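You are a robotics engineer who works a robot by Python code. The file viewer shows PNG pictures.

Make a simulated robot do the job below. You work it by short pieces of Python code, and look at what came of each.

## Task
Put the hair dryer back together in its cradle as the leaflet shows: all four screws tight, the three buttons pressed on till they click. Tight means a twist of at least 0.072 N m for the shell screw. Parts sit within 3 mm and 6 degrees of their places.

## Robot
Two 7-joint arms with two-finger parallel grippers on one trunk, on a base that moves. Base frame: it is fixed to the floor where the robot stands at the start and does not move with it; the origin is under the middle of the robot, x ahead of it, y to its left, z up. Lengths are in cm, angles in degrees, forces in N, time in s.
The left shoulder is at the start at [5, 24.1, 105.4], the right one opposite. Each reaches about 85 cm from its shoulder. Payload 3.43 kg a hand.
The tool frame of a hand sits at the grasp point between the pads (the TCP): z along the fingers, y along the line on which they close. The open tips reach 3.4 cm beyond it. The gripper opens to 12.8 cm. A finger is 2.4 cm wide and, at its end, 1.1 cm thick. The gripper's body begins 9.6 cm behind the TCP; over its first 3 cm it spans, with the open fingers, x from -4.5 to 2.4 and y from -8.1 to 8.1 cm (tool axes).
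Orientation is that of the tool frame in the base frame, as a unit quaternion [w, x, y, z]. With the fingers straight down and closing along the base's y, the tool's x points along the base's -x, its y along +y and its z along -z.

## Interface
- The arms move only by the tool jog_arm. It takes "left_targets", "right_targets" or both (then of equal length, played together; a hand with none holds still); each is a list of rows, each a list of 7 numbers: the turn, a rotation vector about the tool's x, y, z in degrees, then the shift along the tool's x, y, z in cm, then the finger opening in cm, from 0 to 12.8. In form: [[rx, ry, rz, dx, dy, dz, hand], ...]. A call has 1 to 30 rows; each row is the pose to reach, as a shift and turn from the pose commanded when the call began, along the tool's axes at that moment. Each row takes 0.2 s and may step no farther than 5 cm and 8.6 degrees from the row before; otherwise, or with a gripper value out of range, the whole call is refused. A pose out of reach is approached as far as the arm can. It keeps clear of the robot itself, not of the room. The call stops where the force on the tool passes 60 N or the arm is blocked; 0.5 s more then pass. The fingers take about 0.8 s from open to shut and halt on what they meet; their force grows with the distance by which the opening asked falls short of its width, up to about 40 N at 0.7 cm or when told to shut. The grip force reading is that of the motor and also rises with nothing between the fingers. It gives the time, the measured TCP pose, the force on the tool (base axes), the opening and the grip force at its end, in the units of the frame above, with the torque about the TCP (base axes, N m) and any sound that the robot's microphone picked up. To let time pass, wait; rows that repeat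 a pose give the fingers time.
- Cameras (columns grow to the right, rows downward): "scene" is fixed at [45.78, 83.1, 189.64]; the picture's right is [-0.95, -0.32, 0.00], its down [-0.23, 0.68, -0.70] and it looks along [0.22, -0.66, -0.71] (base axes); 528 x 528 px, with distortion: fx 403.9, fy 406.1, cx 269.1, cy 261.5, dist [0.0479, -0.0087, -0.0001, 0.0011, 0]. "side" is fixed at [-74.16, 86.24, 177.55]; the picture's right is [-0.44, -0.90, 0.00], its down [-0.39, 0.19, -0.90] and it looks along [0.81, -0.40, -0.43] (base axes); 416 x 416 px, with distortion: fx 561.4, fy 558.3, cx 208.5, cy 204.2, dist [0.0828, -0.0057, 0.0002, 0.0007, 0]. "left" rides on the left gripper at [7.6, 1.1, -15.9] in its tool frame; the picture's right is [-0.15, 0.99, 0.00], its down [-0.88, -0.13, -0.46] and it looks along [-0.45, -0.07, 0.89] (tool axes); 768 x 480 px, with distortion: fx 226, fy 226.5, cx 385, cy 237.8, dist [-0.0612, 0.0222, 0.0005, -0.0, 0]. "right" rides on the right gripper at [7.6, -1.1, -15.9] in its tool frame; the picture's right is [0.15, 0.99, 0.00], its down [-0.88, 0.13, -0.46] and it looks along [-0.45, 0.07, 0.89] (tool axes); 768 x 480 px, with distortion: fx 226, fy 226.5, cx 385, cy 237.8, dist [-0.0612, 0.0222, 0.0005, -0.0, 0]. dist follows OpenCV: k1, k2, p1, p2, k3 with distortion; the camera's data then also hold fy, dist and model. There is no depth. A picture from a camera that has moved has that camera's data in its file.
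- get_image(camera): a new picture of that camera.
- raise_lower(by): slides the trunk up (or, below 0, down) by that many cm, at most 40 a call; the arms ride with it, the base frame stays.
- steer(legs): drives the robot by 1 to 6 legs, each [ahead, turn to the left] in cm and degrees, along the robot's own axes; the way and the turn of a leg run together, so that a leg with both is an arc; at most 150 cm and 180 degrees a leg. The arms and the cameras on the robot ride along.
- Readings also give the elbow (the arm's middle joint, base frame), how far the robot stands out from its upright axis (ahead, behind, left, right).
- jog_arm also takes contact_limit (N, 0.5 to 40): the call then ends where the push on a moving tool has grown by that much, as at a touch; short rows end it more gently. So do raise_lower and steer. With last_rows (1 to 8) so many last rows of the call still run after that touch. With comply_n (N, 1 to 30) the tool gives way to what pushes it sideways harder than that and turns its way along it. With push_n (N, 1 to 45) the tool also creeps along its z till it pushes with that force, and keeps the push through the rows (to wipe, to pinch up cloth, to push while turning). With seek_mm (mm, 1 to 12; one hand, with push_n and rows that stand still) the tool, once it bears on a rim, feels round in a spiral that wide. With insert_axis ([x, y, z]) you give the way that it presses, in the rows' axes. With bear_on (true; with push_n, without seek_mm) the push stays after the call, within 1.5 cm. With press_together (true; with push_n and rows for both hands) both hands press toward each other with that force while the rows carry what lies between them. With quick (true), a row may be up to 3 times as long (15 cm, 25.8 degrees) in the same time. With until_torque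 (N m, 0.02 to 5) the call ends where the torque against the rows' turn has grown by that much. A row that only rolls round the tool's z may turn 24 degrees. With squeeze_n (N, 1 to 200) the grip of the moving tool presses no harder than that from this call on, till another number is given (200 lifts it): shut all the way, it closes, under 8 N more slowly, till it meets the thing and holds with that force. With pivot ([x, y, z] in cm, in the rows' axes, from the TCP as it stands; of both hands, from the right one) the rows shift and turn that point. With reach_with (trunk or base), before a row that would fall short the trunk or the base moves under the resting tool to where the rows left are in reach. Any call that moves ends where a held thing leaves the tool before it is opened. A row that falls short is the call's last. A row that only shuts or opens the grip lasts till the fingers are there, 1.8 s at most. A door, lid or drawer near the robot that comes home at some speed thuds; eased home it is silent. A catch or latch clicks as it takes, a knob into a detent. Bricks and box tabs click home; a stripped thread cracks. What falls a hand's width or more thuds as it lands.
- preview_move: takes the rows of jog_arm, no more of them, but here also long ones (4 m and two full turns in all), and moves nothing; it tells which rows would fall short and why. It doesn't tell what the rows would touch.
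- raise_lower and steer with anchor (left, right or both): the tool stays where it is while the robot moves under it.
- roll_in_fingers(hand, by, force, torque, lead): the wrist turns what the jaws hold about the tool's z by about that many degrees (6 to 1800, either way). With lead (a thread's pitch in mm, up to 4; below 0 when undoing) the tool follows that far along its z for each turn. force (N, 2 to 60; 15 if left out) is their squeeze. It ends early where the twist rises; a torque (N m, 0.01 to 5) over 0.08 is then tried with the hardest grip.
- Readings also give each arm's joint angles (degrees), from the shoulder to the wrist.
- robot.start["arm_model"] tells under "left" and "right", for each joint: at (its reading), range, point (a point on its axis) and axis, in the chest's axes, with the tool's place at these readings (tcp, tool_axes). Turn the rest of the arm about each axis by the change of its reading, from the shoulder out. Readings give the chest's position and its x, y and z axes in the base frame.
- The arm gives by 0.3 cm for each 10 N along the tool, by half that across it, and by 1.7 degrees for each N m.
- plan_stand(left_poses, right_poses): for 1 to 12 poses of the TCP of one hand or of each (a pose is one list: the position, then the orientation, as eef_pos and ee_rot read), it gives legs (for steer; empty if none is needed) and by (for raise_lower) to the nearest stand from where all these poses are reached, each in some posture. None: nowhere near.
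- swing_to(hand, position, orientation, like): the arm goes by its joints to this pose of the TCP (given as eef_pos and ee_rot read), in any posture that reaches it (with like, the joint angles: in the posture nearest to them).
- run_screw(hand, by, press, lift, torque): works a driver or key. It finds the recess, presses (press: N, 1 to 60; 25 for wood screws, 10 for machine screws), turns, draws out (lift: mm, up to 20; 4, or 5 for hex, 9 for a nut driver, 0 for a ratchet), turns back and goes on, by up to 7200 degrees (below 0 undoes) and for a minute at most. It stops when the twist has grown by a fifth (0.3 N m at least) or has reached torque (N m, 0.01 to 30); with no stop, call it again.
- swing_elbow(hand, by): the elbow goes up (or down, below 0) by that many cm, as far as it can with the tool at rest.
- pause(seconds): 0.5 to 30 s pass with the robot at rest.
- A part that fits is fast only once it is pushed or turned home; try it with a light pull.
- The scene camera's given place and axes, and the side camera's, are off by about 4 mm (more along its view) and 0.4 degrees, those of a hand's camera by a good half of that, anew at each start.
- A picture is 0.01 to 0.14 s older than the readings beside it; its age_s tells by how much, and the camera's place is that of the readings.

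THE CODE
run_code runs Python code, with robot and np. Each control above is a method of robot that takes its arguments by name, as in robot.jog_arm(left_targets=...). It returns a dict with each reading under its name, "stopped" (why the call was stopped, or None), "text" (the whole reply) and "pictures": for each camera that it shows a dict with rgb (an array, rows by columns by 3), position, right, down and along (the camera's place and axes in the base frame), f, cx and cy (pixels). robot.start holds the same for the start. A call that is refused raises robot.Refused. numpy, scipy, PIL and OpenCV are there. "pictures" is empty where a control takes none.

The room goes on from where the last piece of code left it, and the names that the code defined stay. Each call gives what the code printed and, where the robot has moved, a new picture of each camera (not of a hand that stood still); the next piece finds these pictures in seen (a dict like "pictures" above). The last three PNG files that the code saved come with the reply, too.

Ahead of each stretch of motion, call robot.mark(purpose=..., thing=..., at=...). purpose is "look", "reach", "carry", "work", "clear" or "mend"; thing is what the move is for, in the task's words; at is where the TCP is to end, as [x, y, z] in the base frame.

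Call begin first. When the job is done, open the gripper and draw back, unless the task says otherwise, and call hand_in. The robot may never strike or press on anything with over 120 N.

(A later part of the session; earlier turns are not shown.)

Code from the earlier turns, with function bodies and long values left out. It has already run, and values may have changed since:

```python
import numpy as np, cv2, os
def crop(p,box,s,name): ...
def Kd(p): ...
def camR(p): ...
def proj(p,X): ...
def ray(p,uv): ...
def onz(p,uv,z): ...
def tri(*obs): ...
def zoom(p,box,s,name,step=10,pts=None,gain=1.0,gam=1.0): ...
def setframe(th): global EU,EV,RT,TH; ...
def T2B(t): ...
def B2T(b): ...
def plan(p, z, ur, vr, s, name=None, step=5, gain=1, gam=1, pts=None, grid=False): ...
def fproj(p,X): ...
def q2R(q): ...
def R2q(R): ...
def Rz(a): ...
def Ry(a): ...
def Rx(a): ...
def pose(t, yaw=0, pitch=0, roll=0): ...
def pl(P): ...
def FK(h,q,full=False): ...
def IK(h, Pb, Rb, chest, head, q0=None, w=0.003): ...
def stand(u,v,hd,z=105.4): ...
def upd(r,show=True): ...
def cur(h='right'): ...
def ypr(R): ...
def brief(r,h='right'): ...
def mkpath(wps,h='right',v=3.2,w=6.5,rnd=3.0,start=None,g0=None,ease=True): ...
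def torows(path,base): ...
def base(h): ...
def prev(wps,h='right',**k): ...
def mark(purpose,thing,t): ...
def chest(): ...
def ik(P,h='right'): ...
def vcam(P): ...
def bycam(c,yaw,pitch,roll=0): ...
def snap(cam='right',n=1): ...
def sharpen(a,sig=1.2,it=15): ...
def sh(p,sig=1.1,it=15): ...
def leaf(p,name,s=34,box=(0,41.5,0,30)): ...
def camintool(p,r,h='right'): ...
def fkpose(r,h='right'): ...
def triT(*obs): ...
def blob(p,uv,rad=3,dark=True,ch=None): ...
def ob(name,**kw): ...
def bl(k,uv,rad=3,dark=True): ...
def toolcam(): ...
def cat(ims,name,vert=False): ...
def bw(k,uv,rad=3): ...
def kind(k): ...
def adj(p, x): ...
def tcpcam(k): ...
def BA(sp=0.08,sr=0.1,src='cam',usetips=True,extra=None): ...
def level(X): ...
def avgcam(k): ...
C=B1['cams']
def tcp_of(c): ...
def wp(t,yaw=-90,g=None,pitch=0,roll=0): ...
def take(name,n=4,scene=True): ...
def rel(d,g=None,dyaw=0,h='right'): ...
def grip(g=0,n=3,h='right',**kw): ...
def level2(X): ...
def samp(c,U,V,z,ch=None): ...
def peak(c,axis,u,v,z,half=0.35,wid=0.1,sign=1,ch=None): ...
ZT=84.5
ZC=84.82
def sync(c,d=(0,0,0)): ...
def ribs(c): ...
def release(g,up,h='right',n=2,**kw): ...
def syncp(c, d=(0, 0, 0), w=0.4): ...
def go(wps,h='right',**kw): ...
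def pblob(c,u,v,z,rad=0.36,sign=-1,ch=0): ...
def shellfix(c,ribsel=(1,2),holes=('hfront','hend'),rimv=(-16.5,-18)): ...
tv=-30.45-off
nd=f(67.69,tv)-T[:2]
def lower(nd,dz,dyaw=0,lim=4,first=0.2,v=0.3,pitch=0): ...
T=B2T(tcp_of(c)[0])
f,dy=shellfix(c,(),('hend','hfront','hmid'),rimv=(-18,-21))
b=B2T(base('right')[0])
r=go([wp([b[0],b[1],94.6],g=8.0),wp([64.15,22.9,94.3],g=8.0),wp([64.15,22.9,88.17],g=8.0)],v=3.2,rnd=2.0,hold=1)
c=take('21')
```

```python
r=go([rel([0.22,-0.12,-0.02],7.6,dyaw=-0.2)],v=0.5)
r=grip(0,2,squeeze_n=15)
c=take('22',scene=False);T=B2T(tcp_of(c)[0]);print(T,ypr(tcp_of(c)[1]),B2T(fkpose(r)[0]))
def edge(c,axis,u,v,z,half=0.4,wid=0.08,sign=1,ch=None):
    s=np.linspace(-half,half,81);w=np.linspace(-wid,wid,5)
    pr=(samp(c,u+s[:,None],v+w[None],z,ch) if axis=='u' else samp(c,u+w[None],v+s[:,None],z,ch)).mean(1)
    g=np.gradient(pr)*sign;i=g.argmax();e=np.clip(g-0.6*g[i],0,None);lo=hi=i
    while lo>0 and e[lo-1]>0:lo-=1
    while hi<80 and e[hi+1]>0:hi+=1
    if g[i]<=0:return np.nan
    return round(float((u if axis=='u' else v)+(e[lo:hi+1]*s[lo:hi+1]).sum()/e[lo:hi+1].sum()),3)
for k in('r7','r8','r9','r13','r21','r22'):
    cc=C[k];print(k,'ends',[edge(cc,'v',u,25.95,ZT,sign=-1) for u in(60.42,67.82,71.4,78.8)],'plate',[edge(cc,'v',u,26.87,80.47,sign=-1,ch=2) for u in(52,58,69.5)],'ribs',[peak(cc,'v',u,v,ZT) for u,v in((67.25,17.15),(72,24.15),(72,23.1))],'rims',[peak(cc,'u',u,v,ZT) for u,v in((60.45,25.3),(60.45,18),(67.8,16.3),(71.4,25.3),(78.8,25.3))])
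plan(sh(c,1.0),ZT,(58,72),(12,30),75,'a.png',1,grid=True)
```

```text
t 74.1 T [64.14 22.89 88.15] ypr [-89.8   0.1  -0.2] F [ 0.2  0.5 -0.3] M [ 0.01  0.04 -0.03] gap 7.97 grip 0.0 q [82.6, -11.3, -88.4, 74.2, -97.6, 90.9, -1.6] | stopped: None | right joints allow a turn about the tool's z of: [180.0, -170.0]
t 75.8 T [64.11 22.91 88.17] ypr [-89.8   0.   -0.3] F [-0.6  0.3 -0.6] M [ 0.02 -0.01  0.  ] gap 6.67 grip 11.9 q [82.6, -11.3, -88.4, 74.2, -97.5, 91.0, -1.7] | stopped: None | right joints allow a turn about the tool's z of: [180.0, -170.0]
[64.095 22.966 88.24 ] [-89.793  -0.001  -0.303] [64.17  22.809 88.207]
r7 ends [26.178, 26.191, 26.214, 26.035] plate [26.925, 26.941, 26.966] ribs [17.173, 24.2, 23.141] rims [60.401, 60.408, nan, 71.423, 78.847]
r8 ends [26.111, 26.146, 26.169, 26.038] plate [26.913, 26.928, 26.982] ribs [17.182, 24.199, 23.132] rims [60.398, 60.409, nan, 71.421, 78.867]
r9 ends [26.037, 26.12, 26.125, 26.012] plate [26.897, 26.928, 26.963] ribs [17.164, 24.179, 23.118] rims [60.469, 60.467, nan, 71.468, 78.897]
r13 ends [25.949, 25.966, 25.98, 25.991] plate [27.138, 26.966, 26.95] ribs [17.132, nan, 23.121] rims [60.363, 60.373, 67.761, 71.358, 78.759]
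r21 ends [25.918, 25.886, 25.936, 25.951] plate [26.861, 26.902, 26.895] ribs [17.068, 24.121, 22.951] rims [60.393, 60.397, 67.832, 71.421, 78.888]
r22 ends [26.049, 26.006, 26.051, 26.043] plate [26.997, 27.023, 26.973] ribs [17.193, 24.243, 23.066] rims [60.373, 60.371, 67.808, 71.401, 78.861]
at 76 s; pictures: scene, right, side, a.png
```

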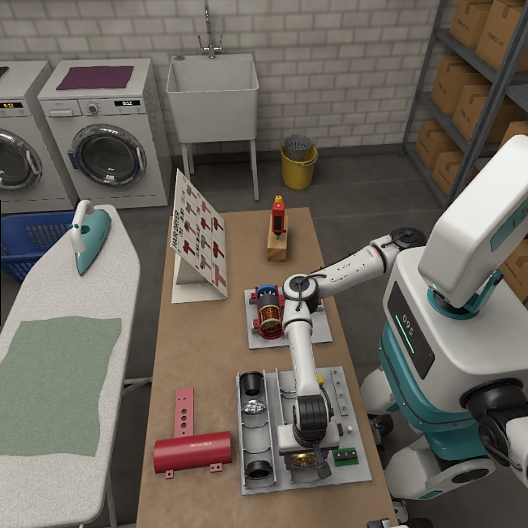

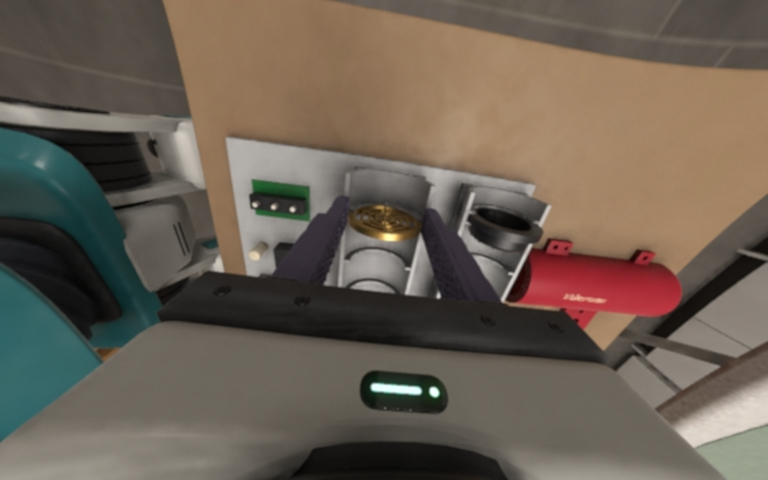

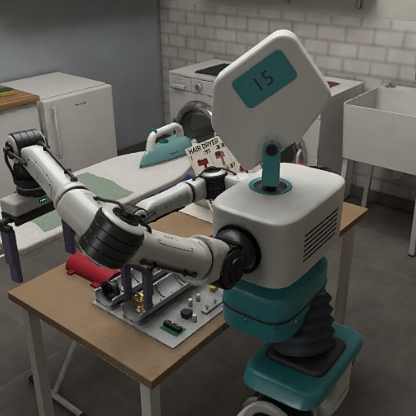

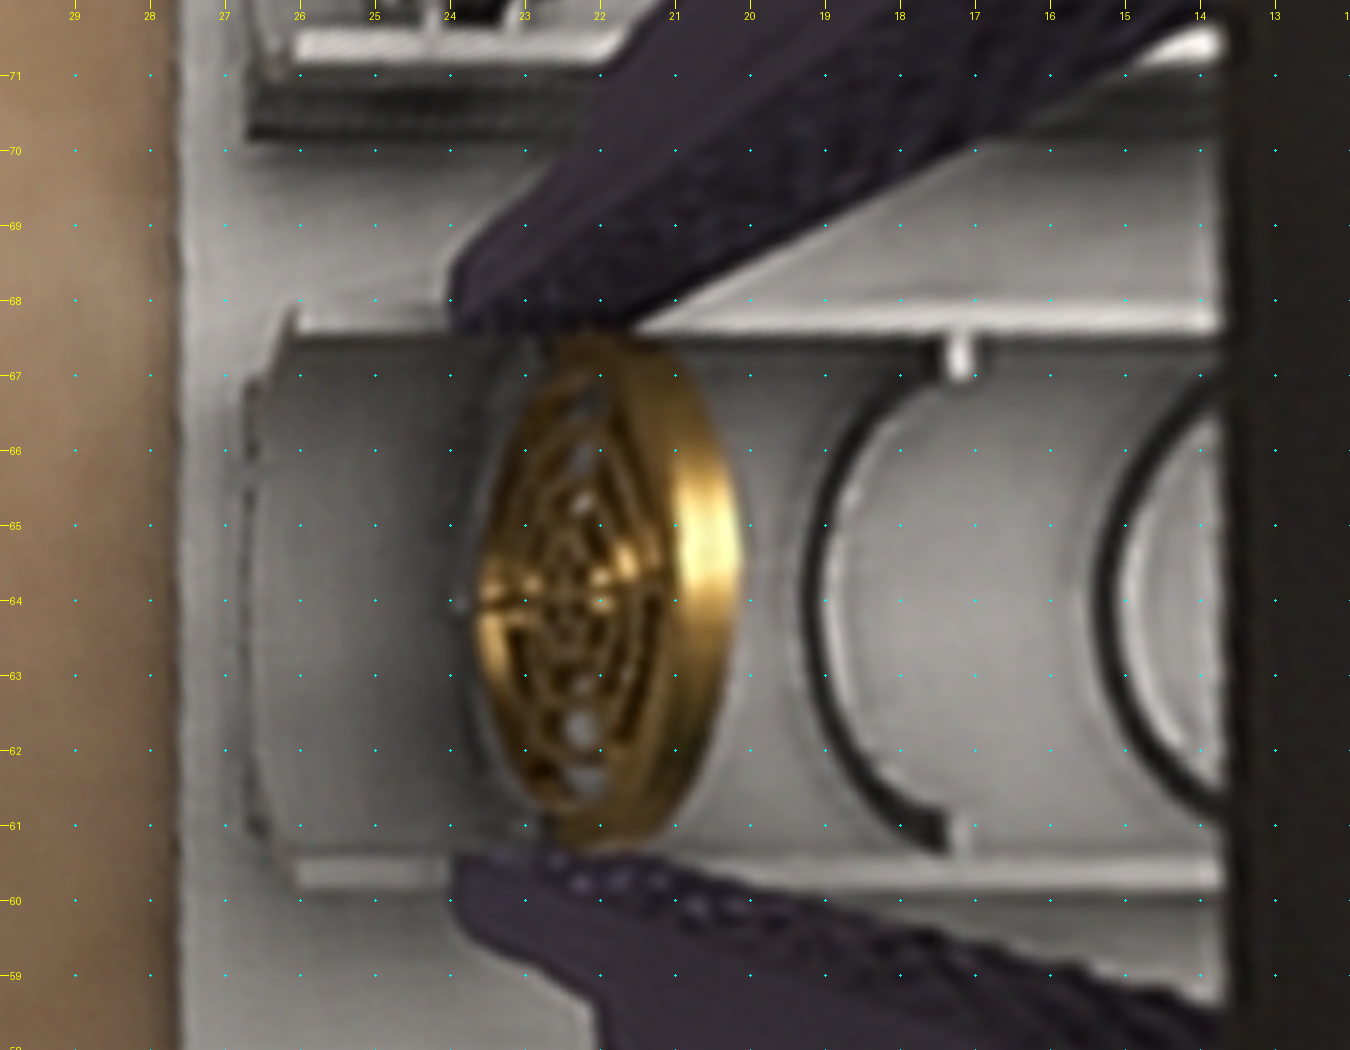

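```python
syncp(c,(0.02,-0.05,-0.03))
tv=-16.52+0.73
mark('carry','the gold grille',[67.68,tv,88.65])
r=go([wp([64.12,22.92,95.5],-89.8),wp([66.3,0,96.8],-89.8),wp([67.68,tv+0.25,96.8],-89.8),wp([67.68,tv+0.05,93],-89.8),wp([67.68,tv,90.7],-89.8)],v=2.4,rnd=1.8,hold=1)
c=take('23');T=B2T(tcp_of(c)[0]);print(T,ypr(tcp_of(c)[1]),B2T(fkpose(r)[0]))
f,dy=shellfix(c,(),('hend','hmid'),rimv=(-21,-23,));print('need',f(67.69,tv)-T[:2])
plan(sh(c,1.0),ZC,(61,74),(-32,-9),65,'a.png',1,grid=True)
cat([zoom(sh(C[k]),(335,165,445,265),7,None,10,gam=.7) for k in('r22','r23')],'b.png')
```

```text
t 81.1 T [ 67.88 -15.92  90.64] ypr [-89.6   0.1   0.1] F [ 0.4  0.9 -0.3] M [ 0.    0.01 -0.04] gap 6.66 grip 11.8 q [78.1, 58.0, -78.0, 116.6, -95.0, 94.5, -29.5] | stopped: None | right joints allow a turn about the tool's z of: [200.0, -140.0]
[ 67.816 -15.861  90.655] [-89.588   0.125   0.024] [ 67.793 -15.882  90.634]
shell du,dv,yaw [-0.007 -0.219] 0.57 {'hendu0': 0.38, 'hendv1': -0.0, 'hmidu2': -0.11, 'hmidv3': 0.0, 'rim4': 0.01, 'rim5': -0.01}
need [-0.219 -0.149]
at 81 s; pictures: scene, right, side, a.png, b.png
```

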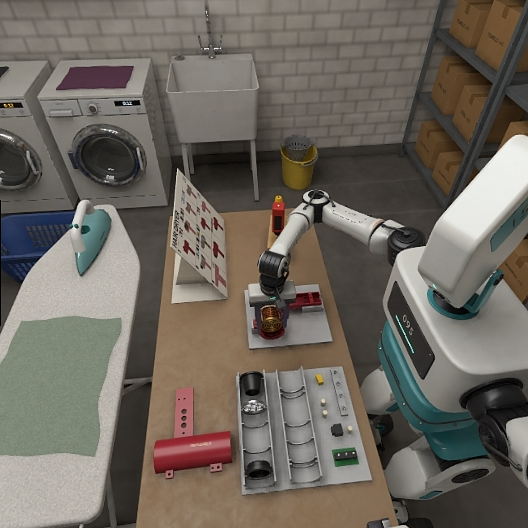

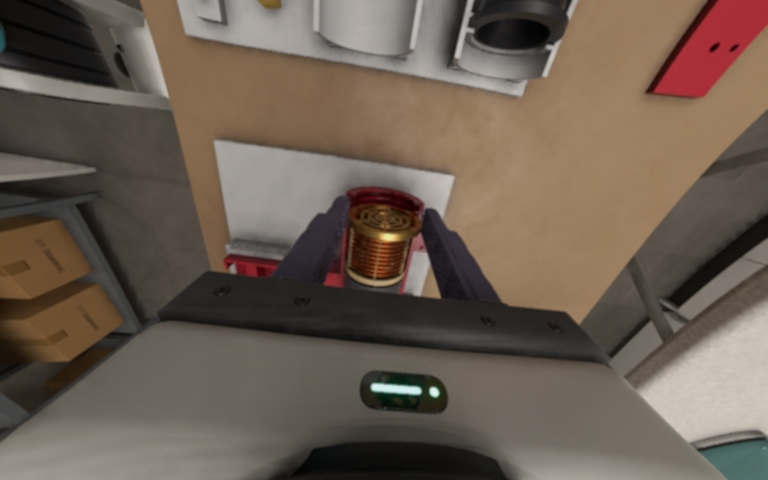

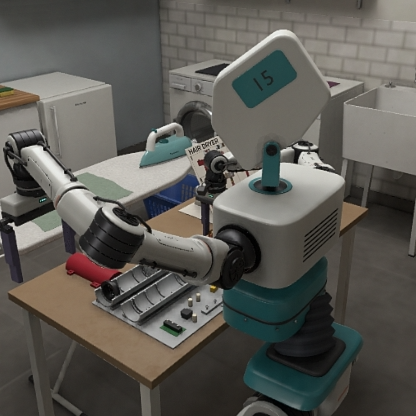

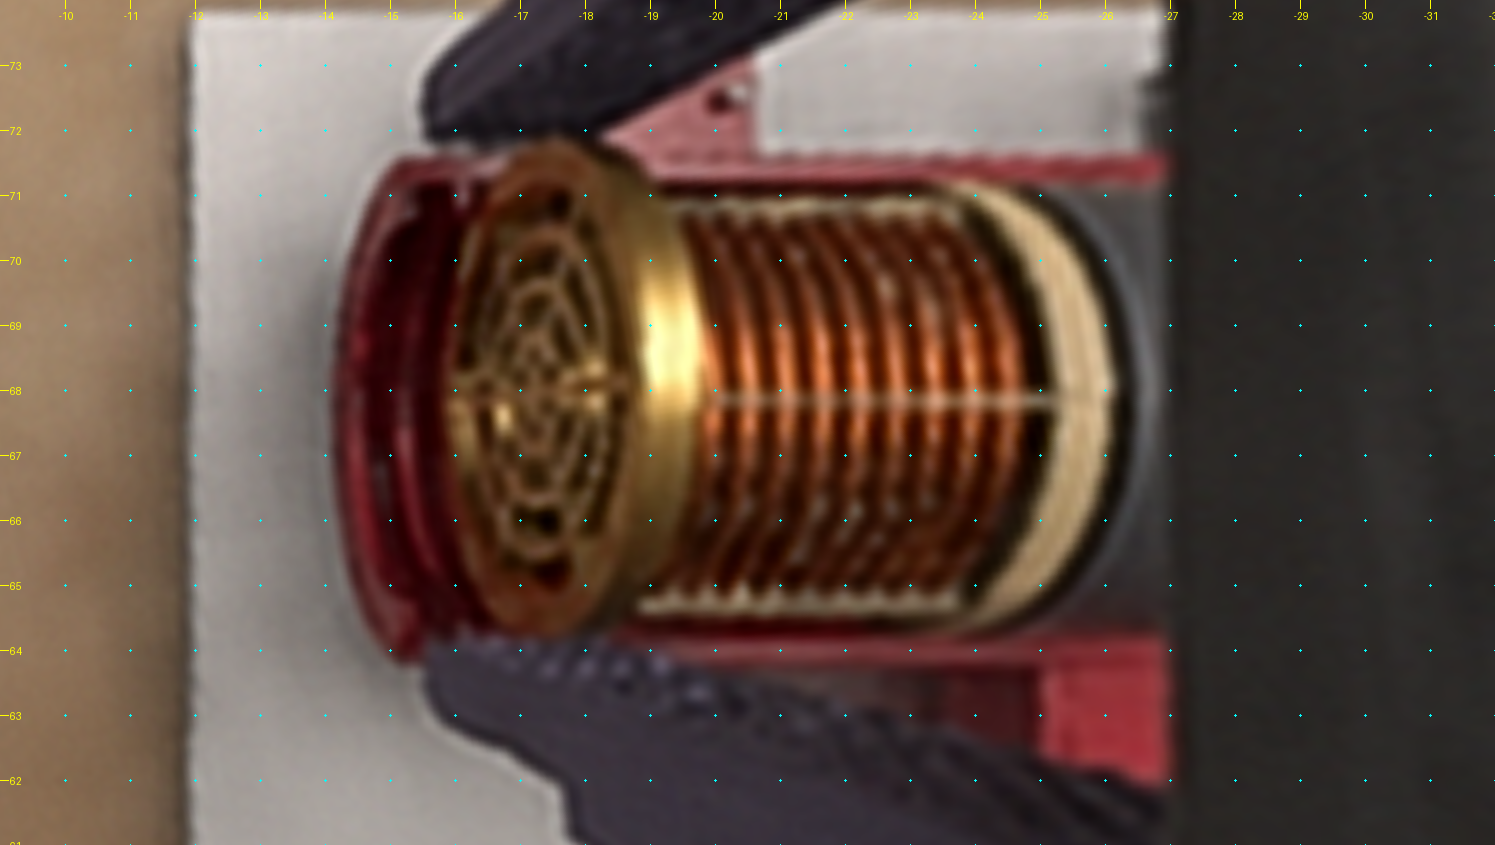

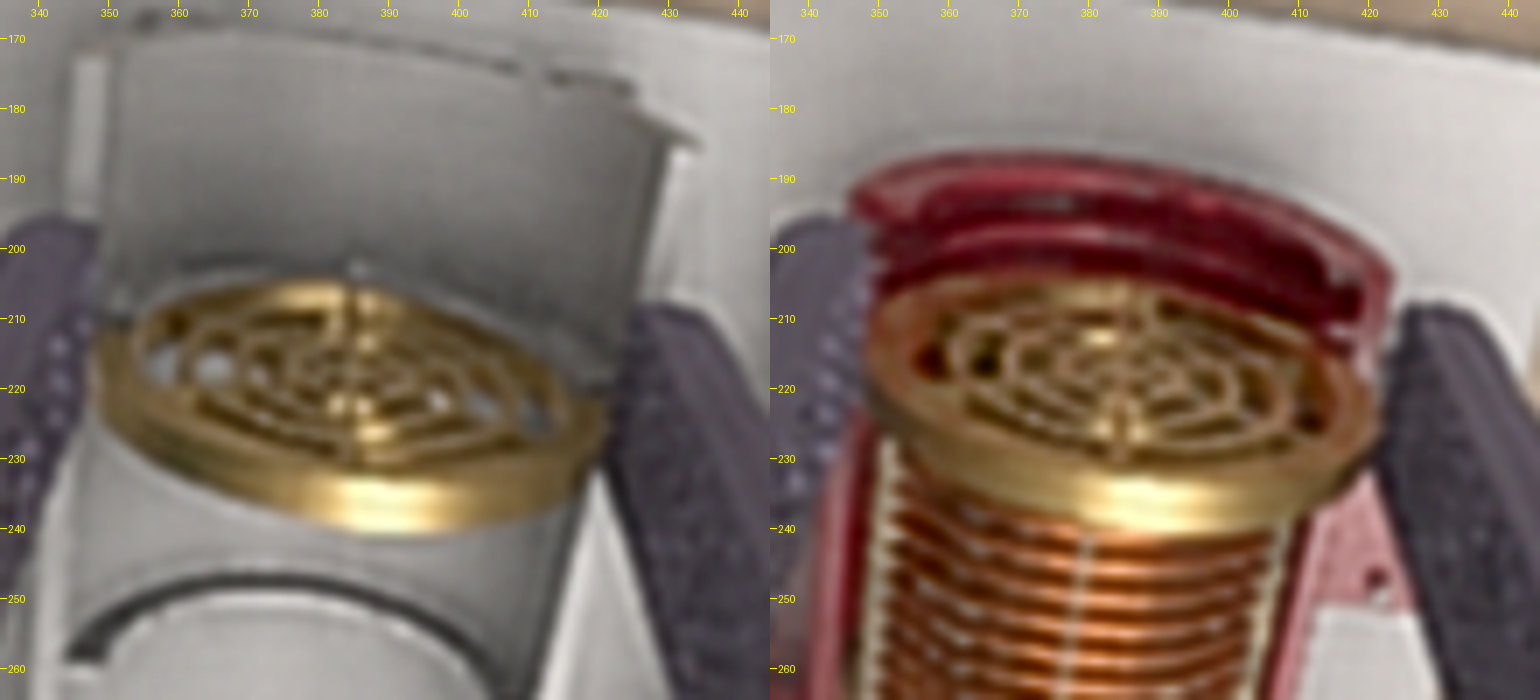

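```python
for k in('r4','r5','r10','r11','r14','r19','r20','r23'):
    cc=C[k];print(k,'lug rear',edge(cc,'v',72.0,-20.5,84.85,sign=-1,ch=1),'handle front',edge(cc,'v',63.0,-24.95,84.85,sign=-1,ch=0),'rib1F',peak(cc,'v',70.85,-16.04,ZC,0.42),'plate',[edge(cc,'v',u,-12.55,80.93,sign=-1,ch=2) for u in(55,62,73)],'rims',[peak(cc,'u',u,v,ZC,0.5,ch=0) for u,v in((64,-21),(64,-23))],edge(cc,'u',71.6,-23,ZC,sign=1,ch=1))
```

```text
r4 lug rear -20.76 handle front -24.952 rib1F -16.046 plate [-12.666, -12.65, -12.614] rims [64.027, 64.043] 71.583
r5 lug rear -20.547 handle front -24.909 rib1F -16.029 plate [-12.593, -12.574, -12.573] rims [64.015, 63.988] 71.252
r10 lug rear -20.52 handle front -24.567 rib1F -15.971 plate [-12.574, -12.552, -12.521] rims [64.007, 63.985] 71.236
r11 lug rear -20.509 handle front -24.555 rib1F -15.94 plate [-12.664, -12.644, -12.593] rims [63.935, 63.926] 71.562
r14 lug rear -20.346 handle front -25.11 rib1F -15.868 plate [-12.537, -12.526, -12.51] rims [64.464, 64.471] 71.341
r19 lug rear -20.554 handle front -24.756 rib1F nan plate [-12.302, -12.542, nan] rims [63.944, 63.944] 71.593
r20 lug rear -20.613 handle front -24.838 rib1F nan plate [-12.719, -12.606, nan] rims [63.956, 63.954] 71.592
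r23 lug rear -20.603 handle front -25.013 rib1F -16.121 plate [-12.596, -12.548, -12.567] rims [63.965, 63.972] 71.594
at 81 s; pictures: none, as the robot has not moved
```

```python
r=lower([-0.13,-0.01],T[2]-88.4,dyaw=-0.15)
c=take('24');T=B2T(tcp_of(c)[0]);print(T,ypr(tcp_of(c)[1]),B2T(fkpose(r)[0]))
cc=c;print('lug rear',edge(cc,'v',72.0,-20.5,84.85,sign=-1,ch=1),'handle front',edge(cc,'v',63.0,-24.95,84.85,sign=-1,ch=0),'rib1F',peak(cc,'v',70.85,-16.04,ZC,0.42),[peak(cc,'u',u,v,ZC,0.5,ch=0) for u,v in((64,-21),(64,-23))])
plan(sh(c,1.0),ZC,(61,74),(-32,-9),65,'a.png',1,grid=True)
cat([zoom(sh(C[k]),(335,165,445,265),7,None,10,gam=.7) for k in('r22','r24')],'b.png')
```

```text
t 83.5 T [ 67.68 -15.87  88.43] ypr [-89.6   0.2   0.1] F [ 0.6 -0.4  0.5] M [ 0.   -0.02  0.03] gap 6.66 grip 12.2 q [75.8, 58.0, -79.2, 116.7, -97.6, 92.2, -29.4] | stopped: stopped in row 8 (right hand): the force on the tool changed by as much as was asked; the commanded pose now lies on the row's line, as far along as the tool got | right joints allow a turn about the tool's z of: [200.0, -140.0] / stopped in row 8 (right hand): the force on the tool changed by as much as was asked; the commanded pose now lies on the row's line, as far along as the tool got
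[ 67.582 -15.769  88.509] [-89.59    0.187   0.185] [ 67.665 -15.811  88.608]
lug rear -20.45 handle front -24.664 rib1F nan [63.911, nan]
at 83 s; pictures: scene, right, side, a.png, b.png
```

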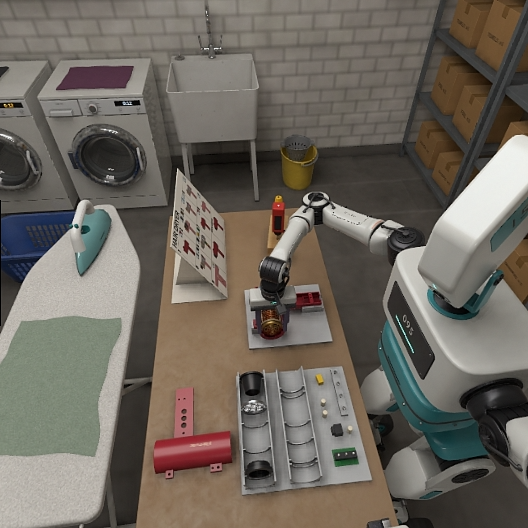

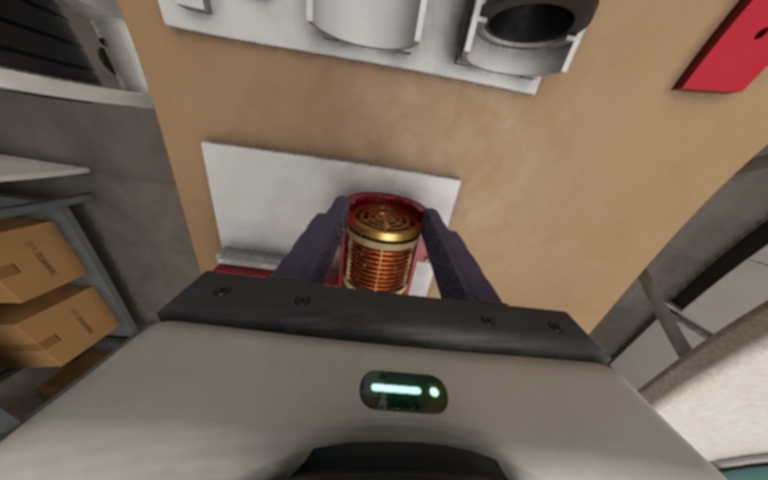

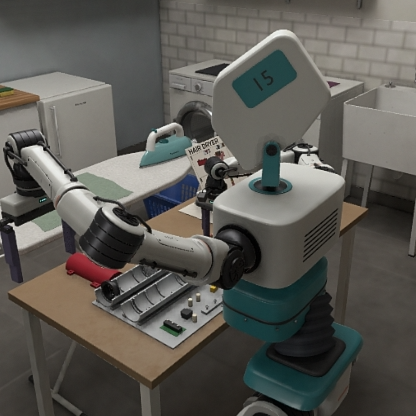

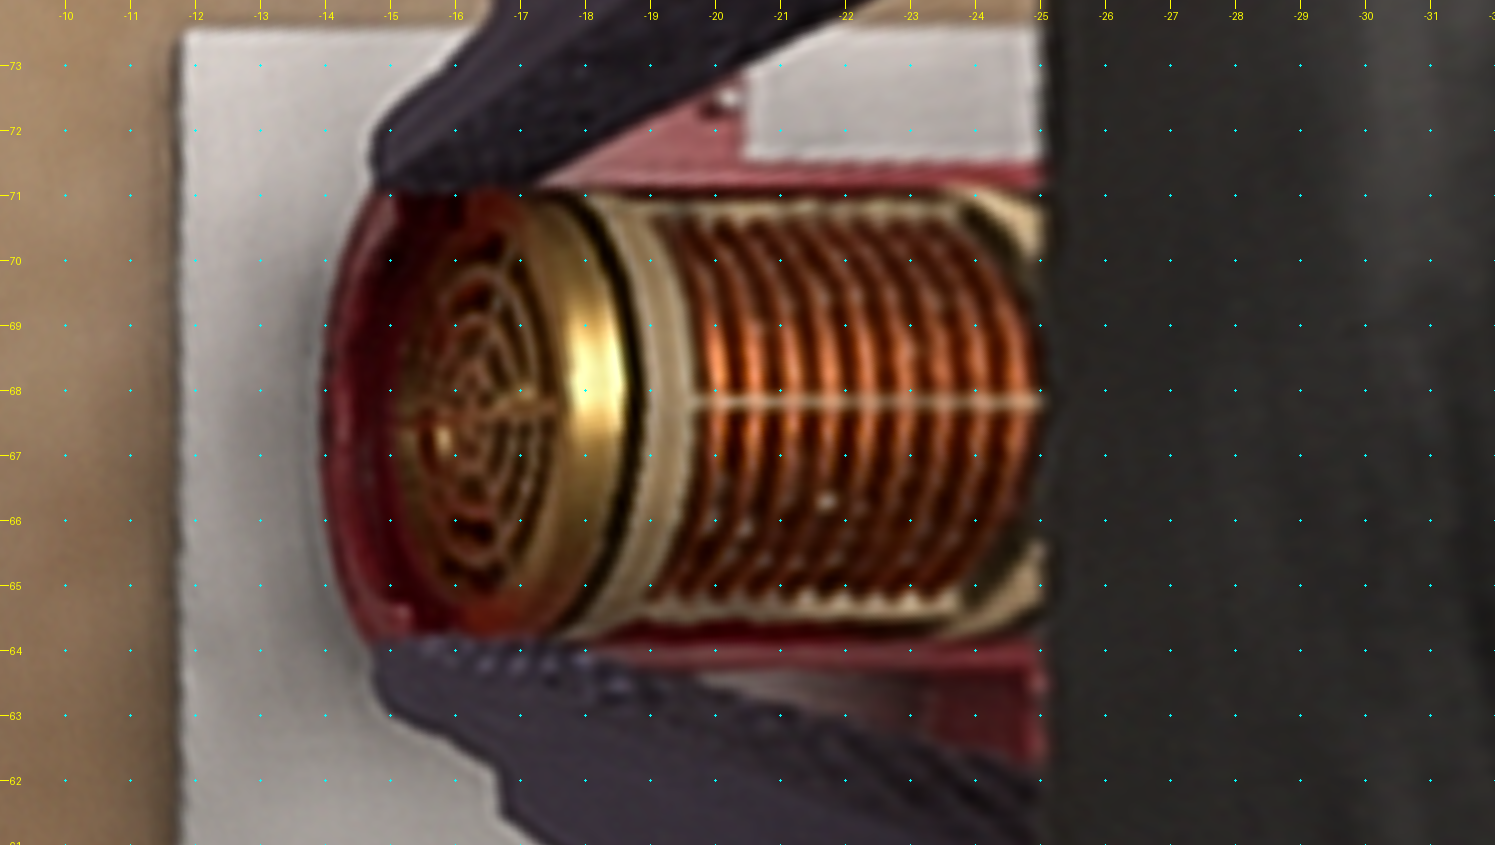

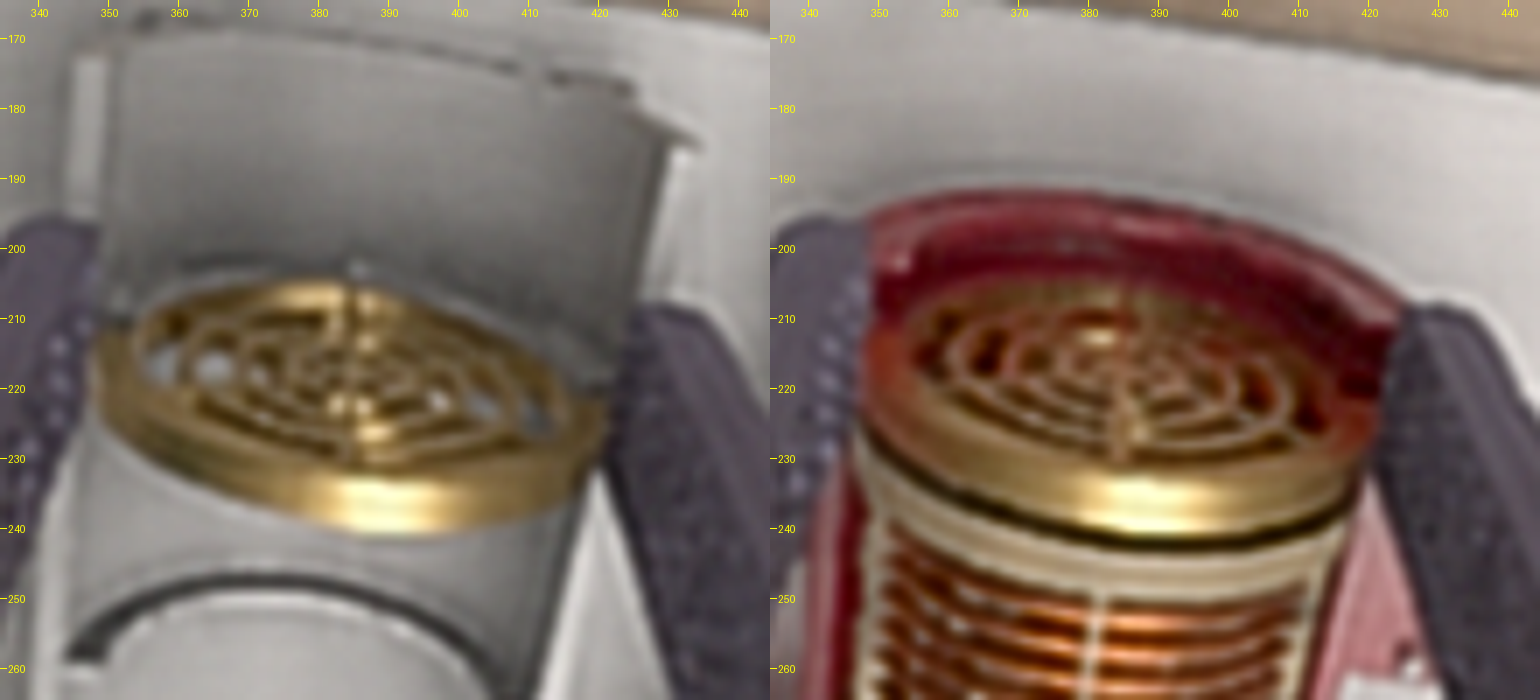

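```python
syncp(C['r24'],(0.06,-0.04,0.0))
mark('clear','the gold grille',[67.65,-15.8,94])
r=grip(7.6,1)
mark('reach','the silver mesh',[75.15,7.0,88.15])
b=B2T(base('right')[0])
r=go([wp([b[0],b[1],94.6],g=8.0),wp([75.13,7.0,94.6],g=8.0),wp([75.13,7.0,88.2],g=8.0)],v=3.0,rnd=2.0,hold=1)
c=take('25');T=B2T(tcp_of(c)[0]);print(T,ypr(tcp_of(c)[1]),B2T(fkpose(r)[0]))
def tray2(c,vs=(18.17,11.8),rv=(16,10.5)):
    a=[peak(c,'v',u,v,ZT) for v in vs for u in (72,78.25)];b=[peak(c,'u',u,v,ZT) for v in rv for u in(71.42,78.82)];print('ribs',a,'rims',b,'centre',np.nanmean(b));return a,b
tray2(c);tray2(C['r16'],(18.17,11.8,8.15));print(peak(C['r16'],'v',71.85,7.3,ZT,0.25,0.05))
plan(sh(c,1.0),ZT,(68,82),(-4,19),65,'a.png',1,grid=True)
```

```text
t 84.3 T [ 67.71 -15.88  88.43] ypr [-90.    0.2  -0.4] F [-0.2 -0.5 -1.1] M [ 0.02 -0.01  0.01] gap 7.62 grip 0.1 q [75.8, 57.8, -79.1, 116.2, -97.1, 92.4, -29.2] | stopped: None | right joints allow a turn about the tool's z of: [200.0, -140.0]
t 87.8 T [75.26  6.87 88.26] ypr [-90.    0.2  -0.4] F [-0.3 -0.5 -0.4] M [0.01 0.05 0.02] gap 7.95 grip 0.0 q [80.3, 13.5, -82.6, 80.4, -99.8, 93.6, -20.8] | stopped: None | right joints allow a turn about the tool's z of: [200.0, -150.0]
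[75.141  6.95  88.289] [-90.002   0.095  -0.405] [75.063  6.884 88.318]
ribs [18.21, 18.228, 11.869, 11.902] rims [71.464, 78.835, 71.474, 78.855] centre 75.157
ribs [18.175, 18.182, 11.822, 11.826, 8.148, 8.172] rims [71.442, 78.842, 71.447, 78.862] centre 75.14824999999999
7.295
at 88 s; pictures: scene, right, side, a.png
```

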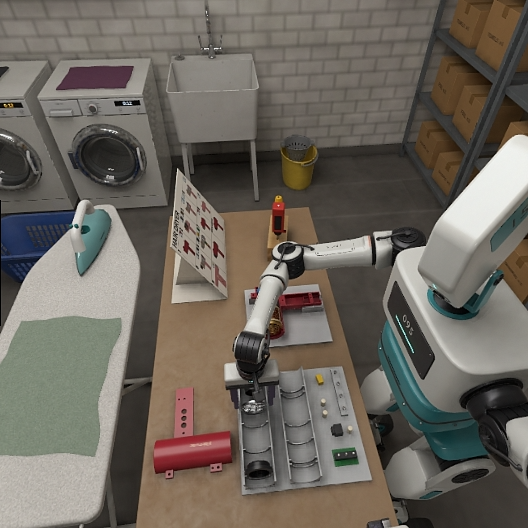

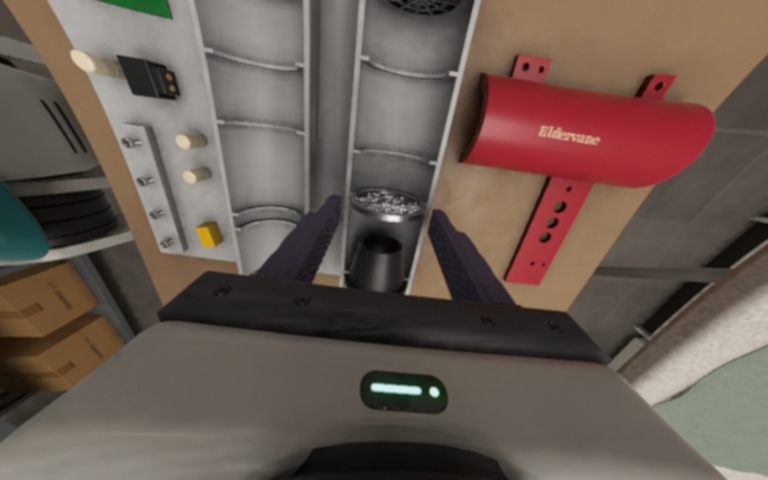

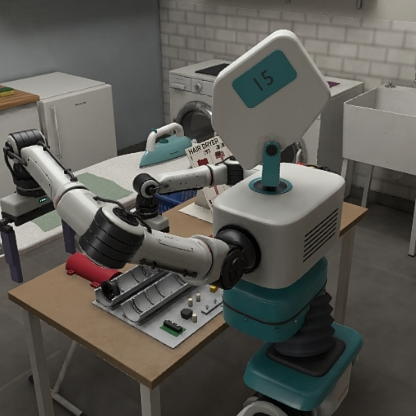

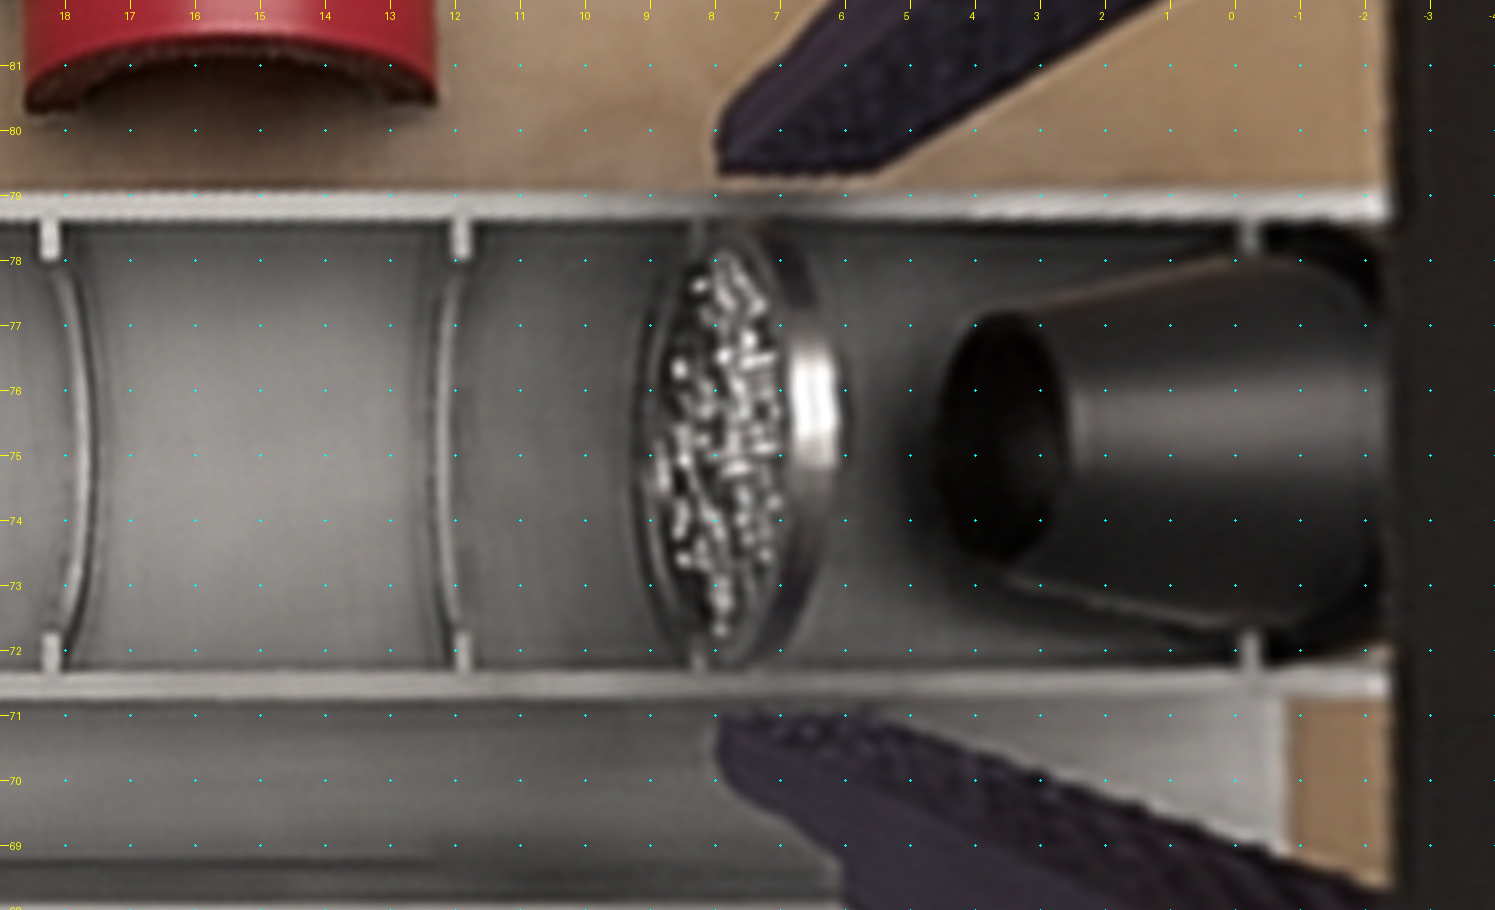

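```python
r=go([rel([0.04,0.13,-0.1],7.2)],v=0.5)
r=grip(0,2,squeeze_n=15)
c=take('26',scene=False);T=B2T(tcp_of(c)[0]);print(T,ypr(tcp_of(c)[1]),B2T(fkpose(r)[0]))
a,b=tray2(c);dv=np.mean(a[2:])-11.824;off=T[1]-(7.73+dv+0.01);print('tcp - disc',off)
assert 6.3<r['right_finger_gap']<6.9
syncp(c,(75.15-np.mean(b),-dv,0))
tv=-32.425+off;zs=T[2]+0.42
mark('carry','the silver mesh',[67.68,tv,zs])
r=go([wp([75.15,7.0,97.8]),wp([71,-14,97.8]),wp([67.68,tv-0.25,97.4]),wp([67.68,tv-0.1,93]),wp([67.68,tv-0.05,zs+2.0])],v=2.4,rnd=1.8,hold=1)
c=take('27');T=B2T(tcp_of(c)[0]);print(T,ypr(tcp_of(c)[1]),B2T(fkpose(r)[0]))
f,dy=shellfix(c,(),('hend','hfront','hmid','hrear'),rimv=(-19,-22));print('need',f(67.69,tv)-T[:2])
plan(sh(c,1.0),ZC,(61,74),(-38,-15),65,'a.png',1,grid=True)
cat([zoom(sh(C[k]),(335,165,445,265),7,None,10,gam=.7) for k in('r26','r27')],'b.png')
```

```text
t 88.5 T [75.19  7.11 88.25] ypr [-90.    0.1  -0.4] F [-1.  -0.1  0.8] M [-0.   -0.01  0.02] gap 7.34 grip 0.1 q [80.3, 13.3, -82.6, 80.1, -99.9, 93.5, -20.8] | stopped: None | right joints allow a turn about the tool's z of: [200.0, -150.0]
t 90.0 T [75.2   7.12 88.27] ypr [-90.    0.   -0.3] F [ 0.4  0.1 -0.6] M [-0.02 -0.02  0.  ] gap 6.58 grip 12.1 q [80.3, 13.3, -82.6, 80.1, -99.9, 93.5, -20.8] | stopped: None | right joints allow a turn about the tool's z of: [200.0, -150.0]
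[75.158  7.088 88.252] [-90.007   0.053  -0.283] [75.16   6.99  88.302]
ribs [18.226, 18.249, 11.877, 11.9] rims [71.439, 78.826, 71.448, 78.847] centre 75.13999999999999
tcp - disc -0.7165463823521341
t 95.6 T [ 67.56 -33.37  90.48] ypr [-90.    0.2  -0. ] F [-0.2 -0.  -1.3] M [-0.01  0.03 -0.03] gap 6.58 grip 11.9 q [77.8, 81.0, -79.0, 108.2, -92.2, 89.7, -59.7] | stopped: None | right joints allow a turn about the tool's z of: [230.0, -110.0]
[ 67.574 -33.353  90.612] [-90.017   0.136  -0.039] [ 67.638 -33.33   90.417]
shell du,dv,yaw [-0.086 -0.065] 0.1 {'hendu0': -0.02, 'hendv1': -0.01, 'hfrontu2': 0.01, 'hfrontv3': 0.0, 'hmidu4': 0.01, 'hmidv5': 0.01, 'hrearu6': 0.01, 'hrearv7': -0.01, 'rim8': -0.0, 'rim9': -0.0}
need [0.045 0.146]
at 96 s; pictures: scene, right, side, a.png, b.png
```

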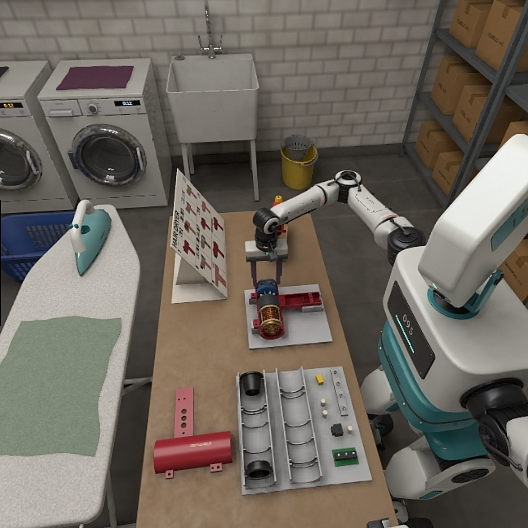

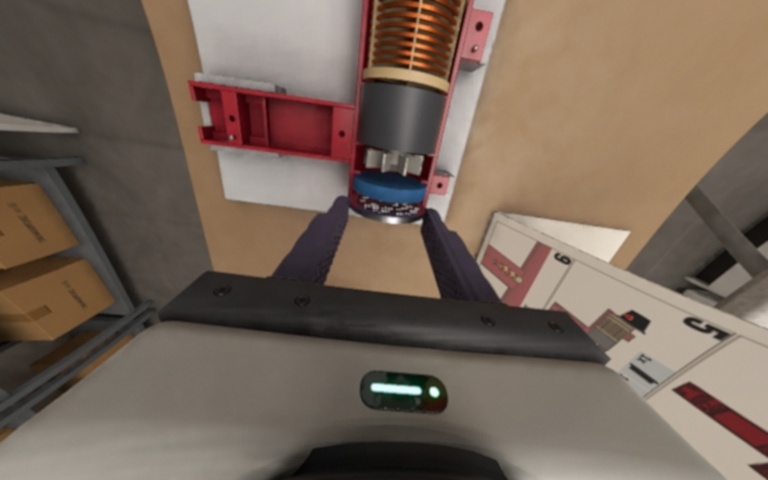

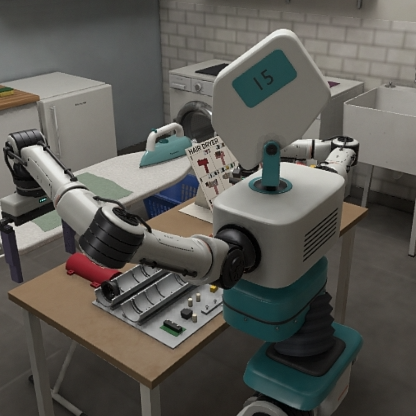

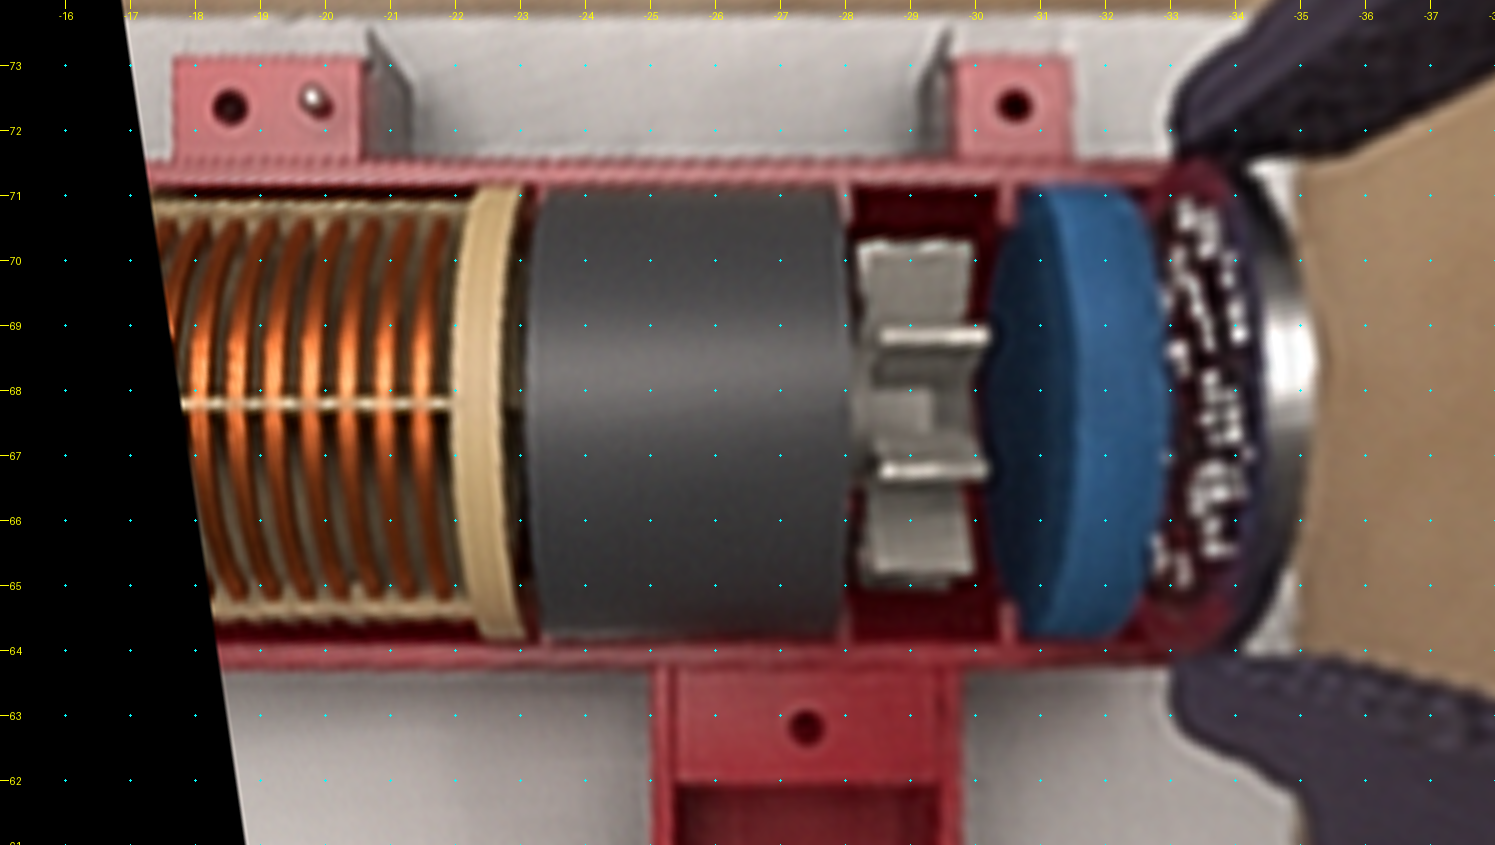

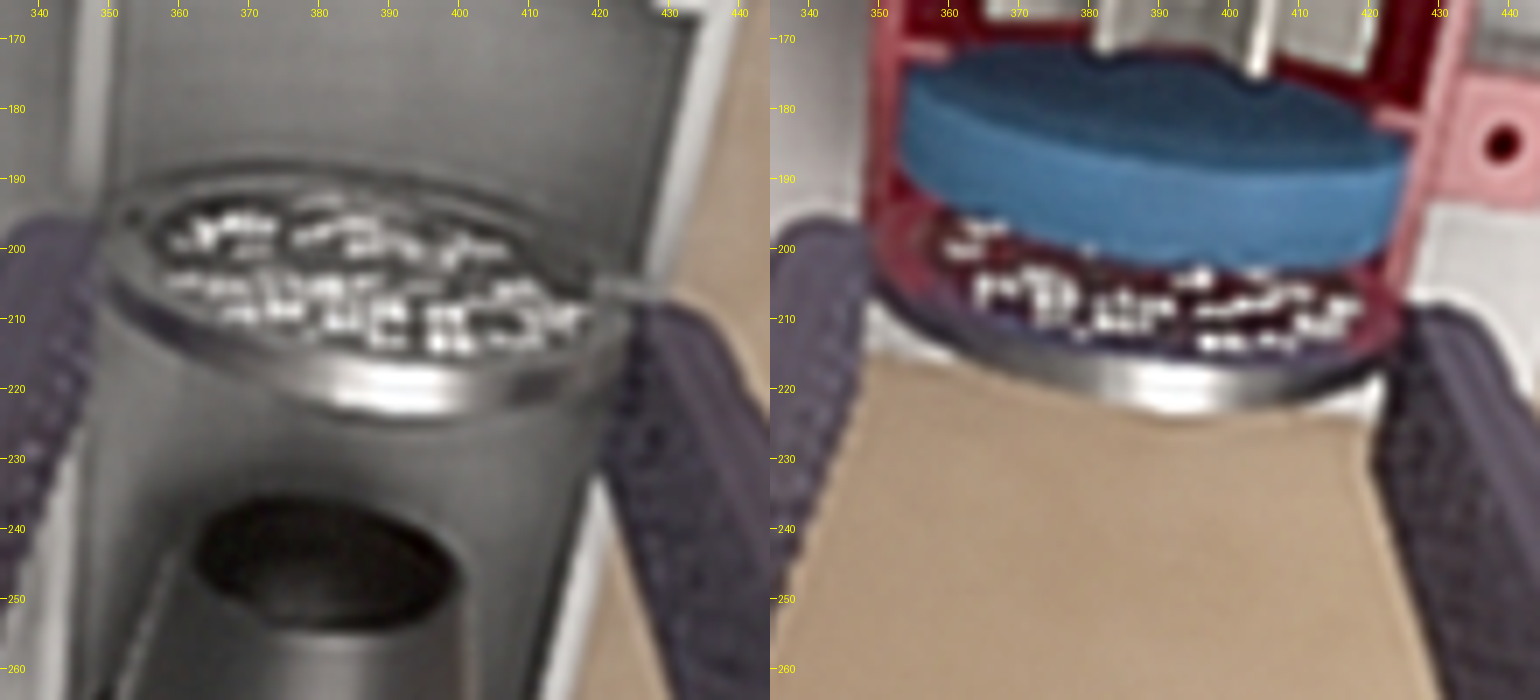

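```python
r=lower([0.04,0.12],T[2]-88.4)
c=take('28');T=B2T(tcp_of(c)[0]);print(T,ypr(tcp_of(c)[1]),B2T(fkpose(r)[0]))
f,dy=shellfix(c,(),('hend','hfront','hmid','hrear'),rimv=(-19,-22));print('need',f(67.69,tv)-T[:2])
plan(sh(c,1.0),ZC,(61,74),(-38,-15),65,'a.png',1,grid=True)
cat([zoom(sh(C[k]),(335,165,445,265),7,None,10,gam=.7) for k in('r26','r28')],'b.png')
```

```text
t 97.9 T [ 67.77 -33.01  88.6 ] ypr [-90.    0.2  -0. ] F [-0.   0.1  0.8] M [ 0.01  0.02 -0.01] gap 6.58 grip 11.9 q [75.6, 80.5, -80.0, 108.1, -93.7, 86.8, -59.3] | stopped: stopped in row 8 (right hand): the force on the tool changed by as much as was asked; the commanded pose now lies on the row's line, as far along as the tool got | right joints allow a turn about the tool's z of: [230.0, -110.0] / stopped in row 8 (right hand): the force on the tool changed by as much as was asked; the commanded pose now lies on the row's line, as far along as the tool got
[ 67.685 -33.046  88.645] [-90.051   0.194  -0.015] [ 67.699 -33.077  88.528]
shell du,dv,yaw [-0.029  0.019] 0.11 {'hendu0': 0.01, 'hendv1': -0.01, 'hfrontu2': -0.02, 'hfrontv3': -0.02, 'hmidu4': 0.02, 'hmidv5': 0.02, 'hrearu6': -0.03, 'hrearv7': 0.01, 'rim8': 0.01, 'rim9': -0.0}
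need [-0.007 -0.077]
at 98 s; pictures: scene, right, side, a.png, b.png
```

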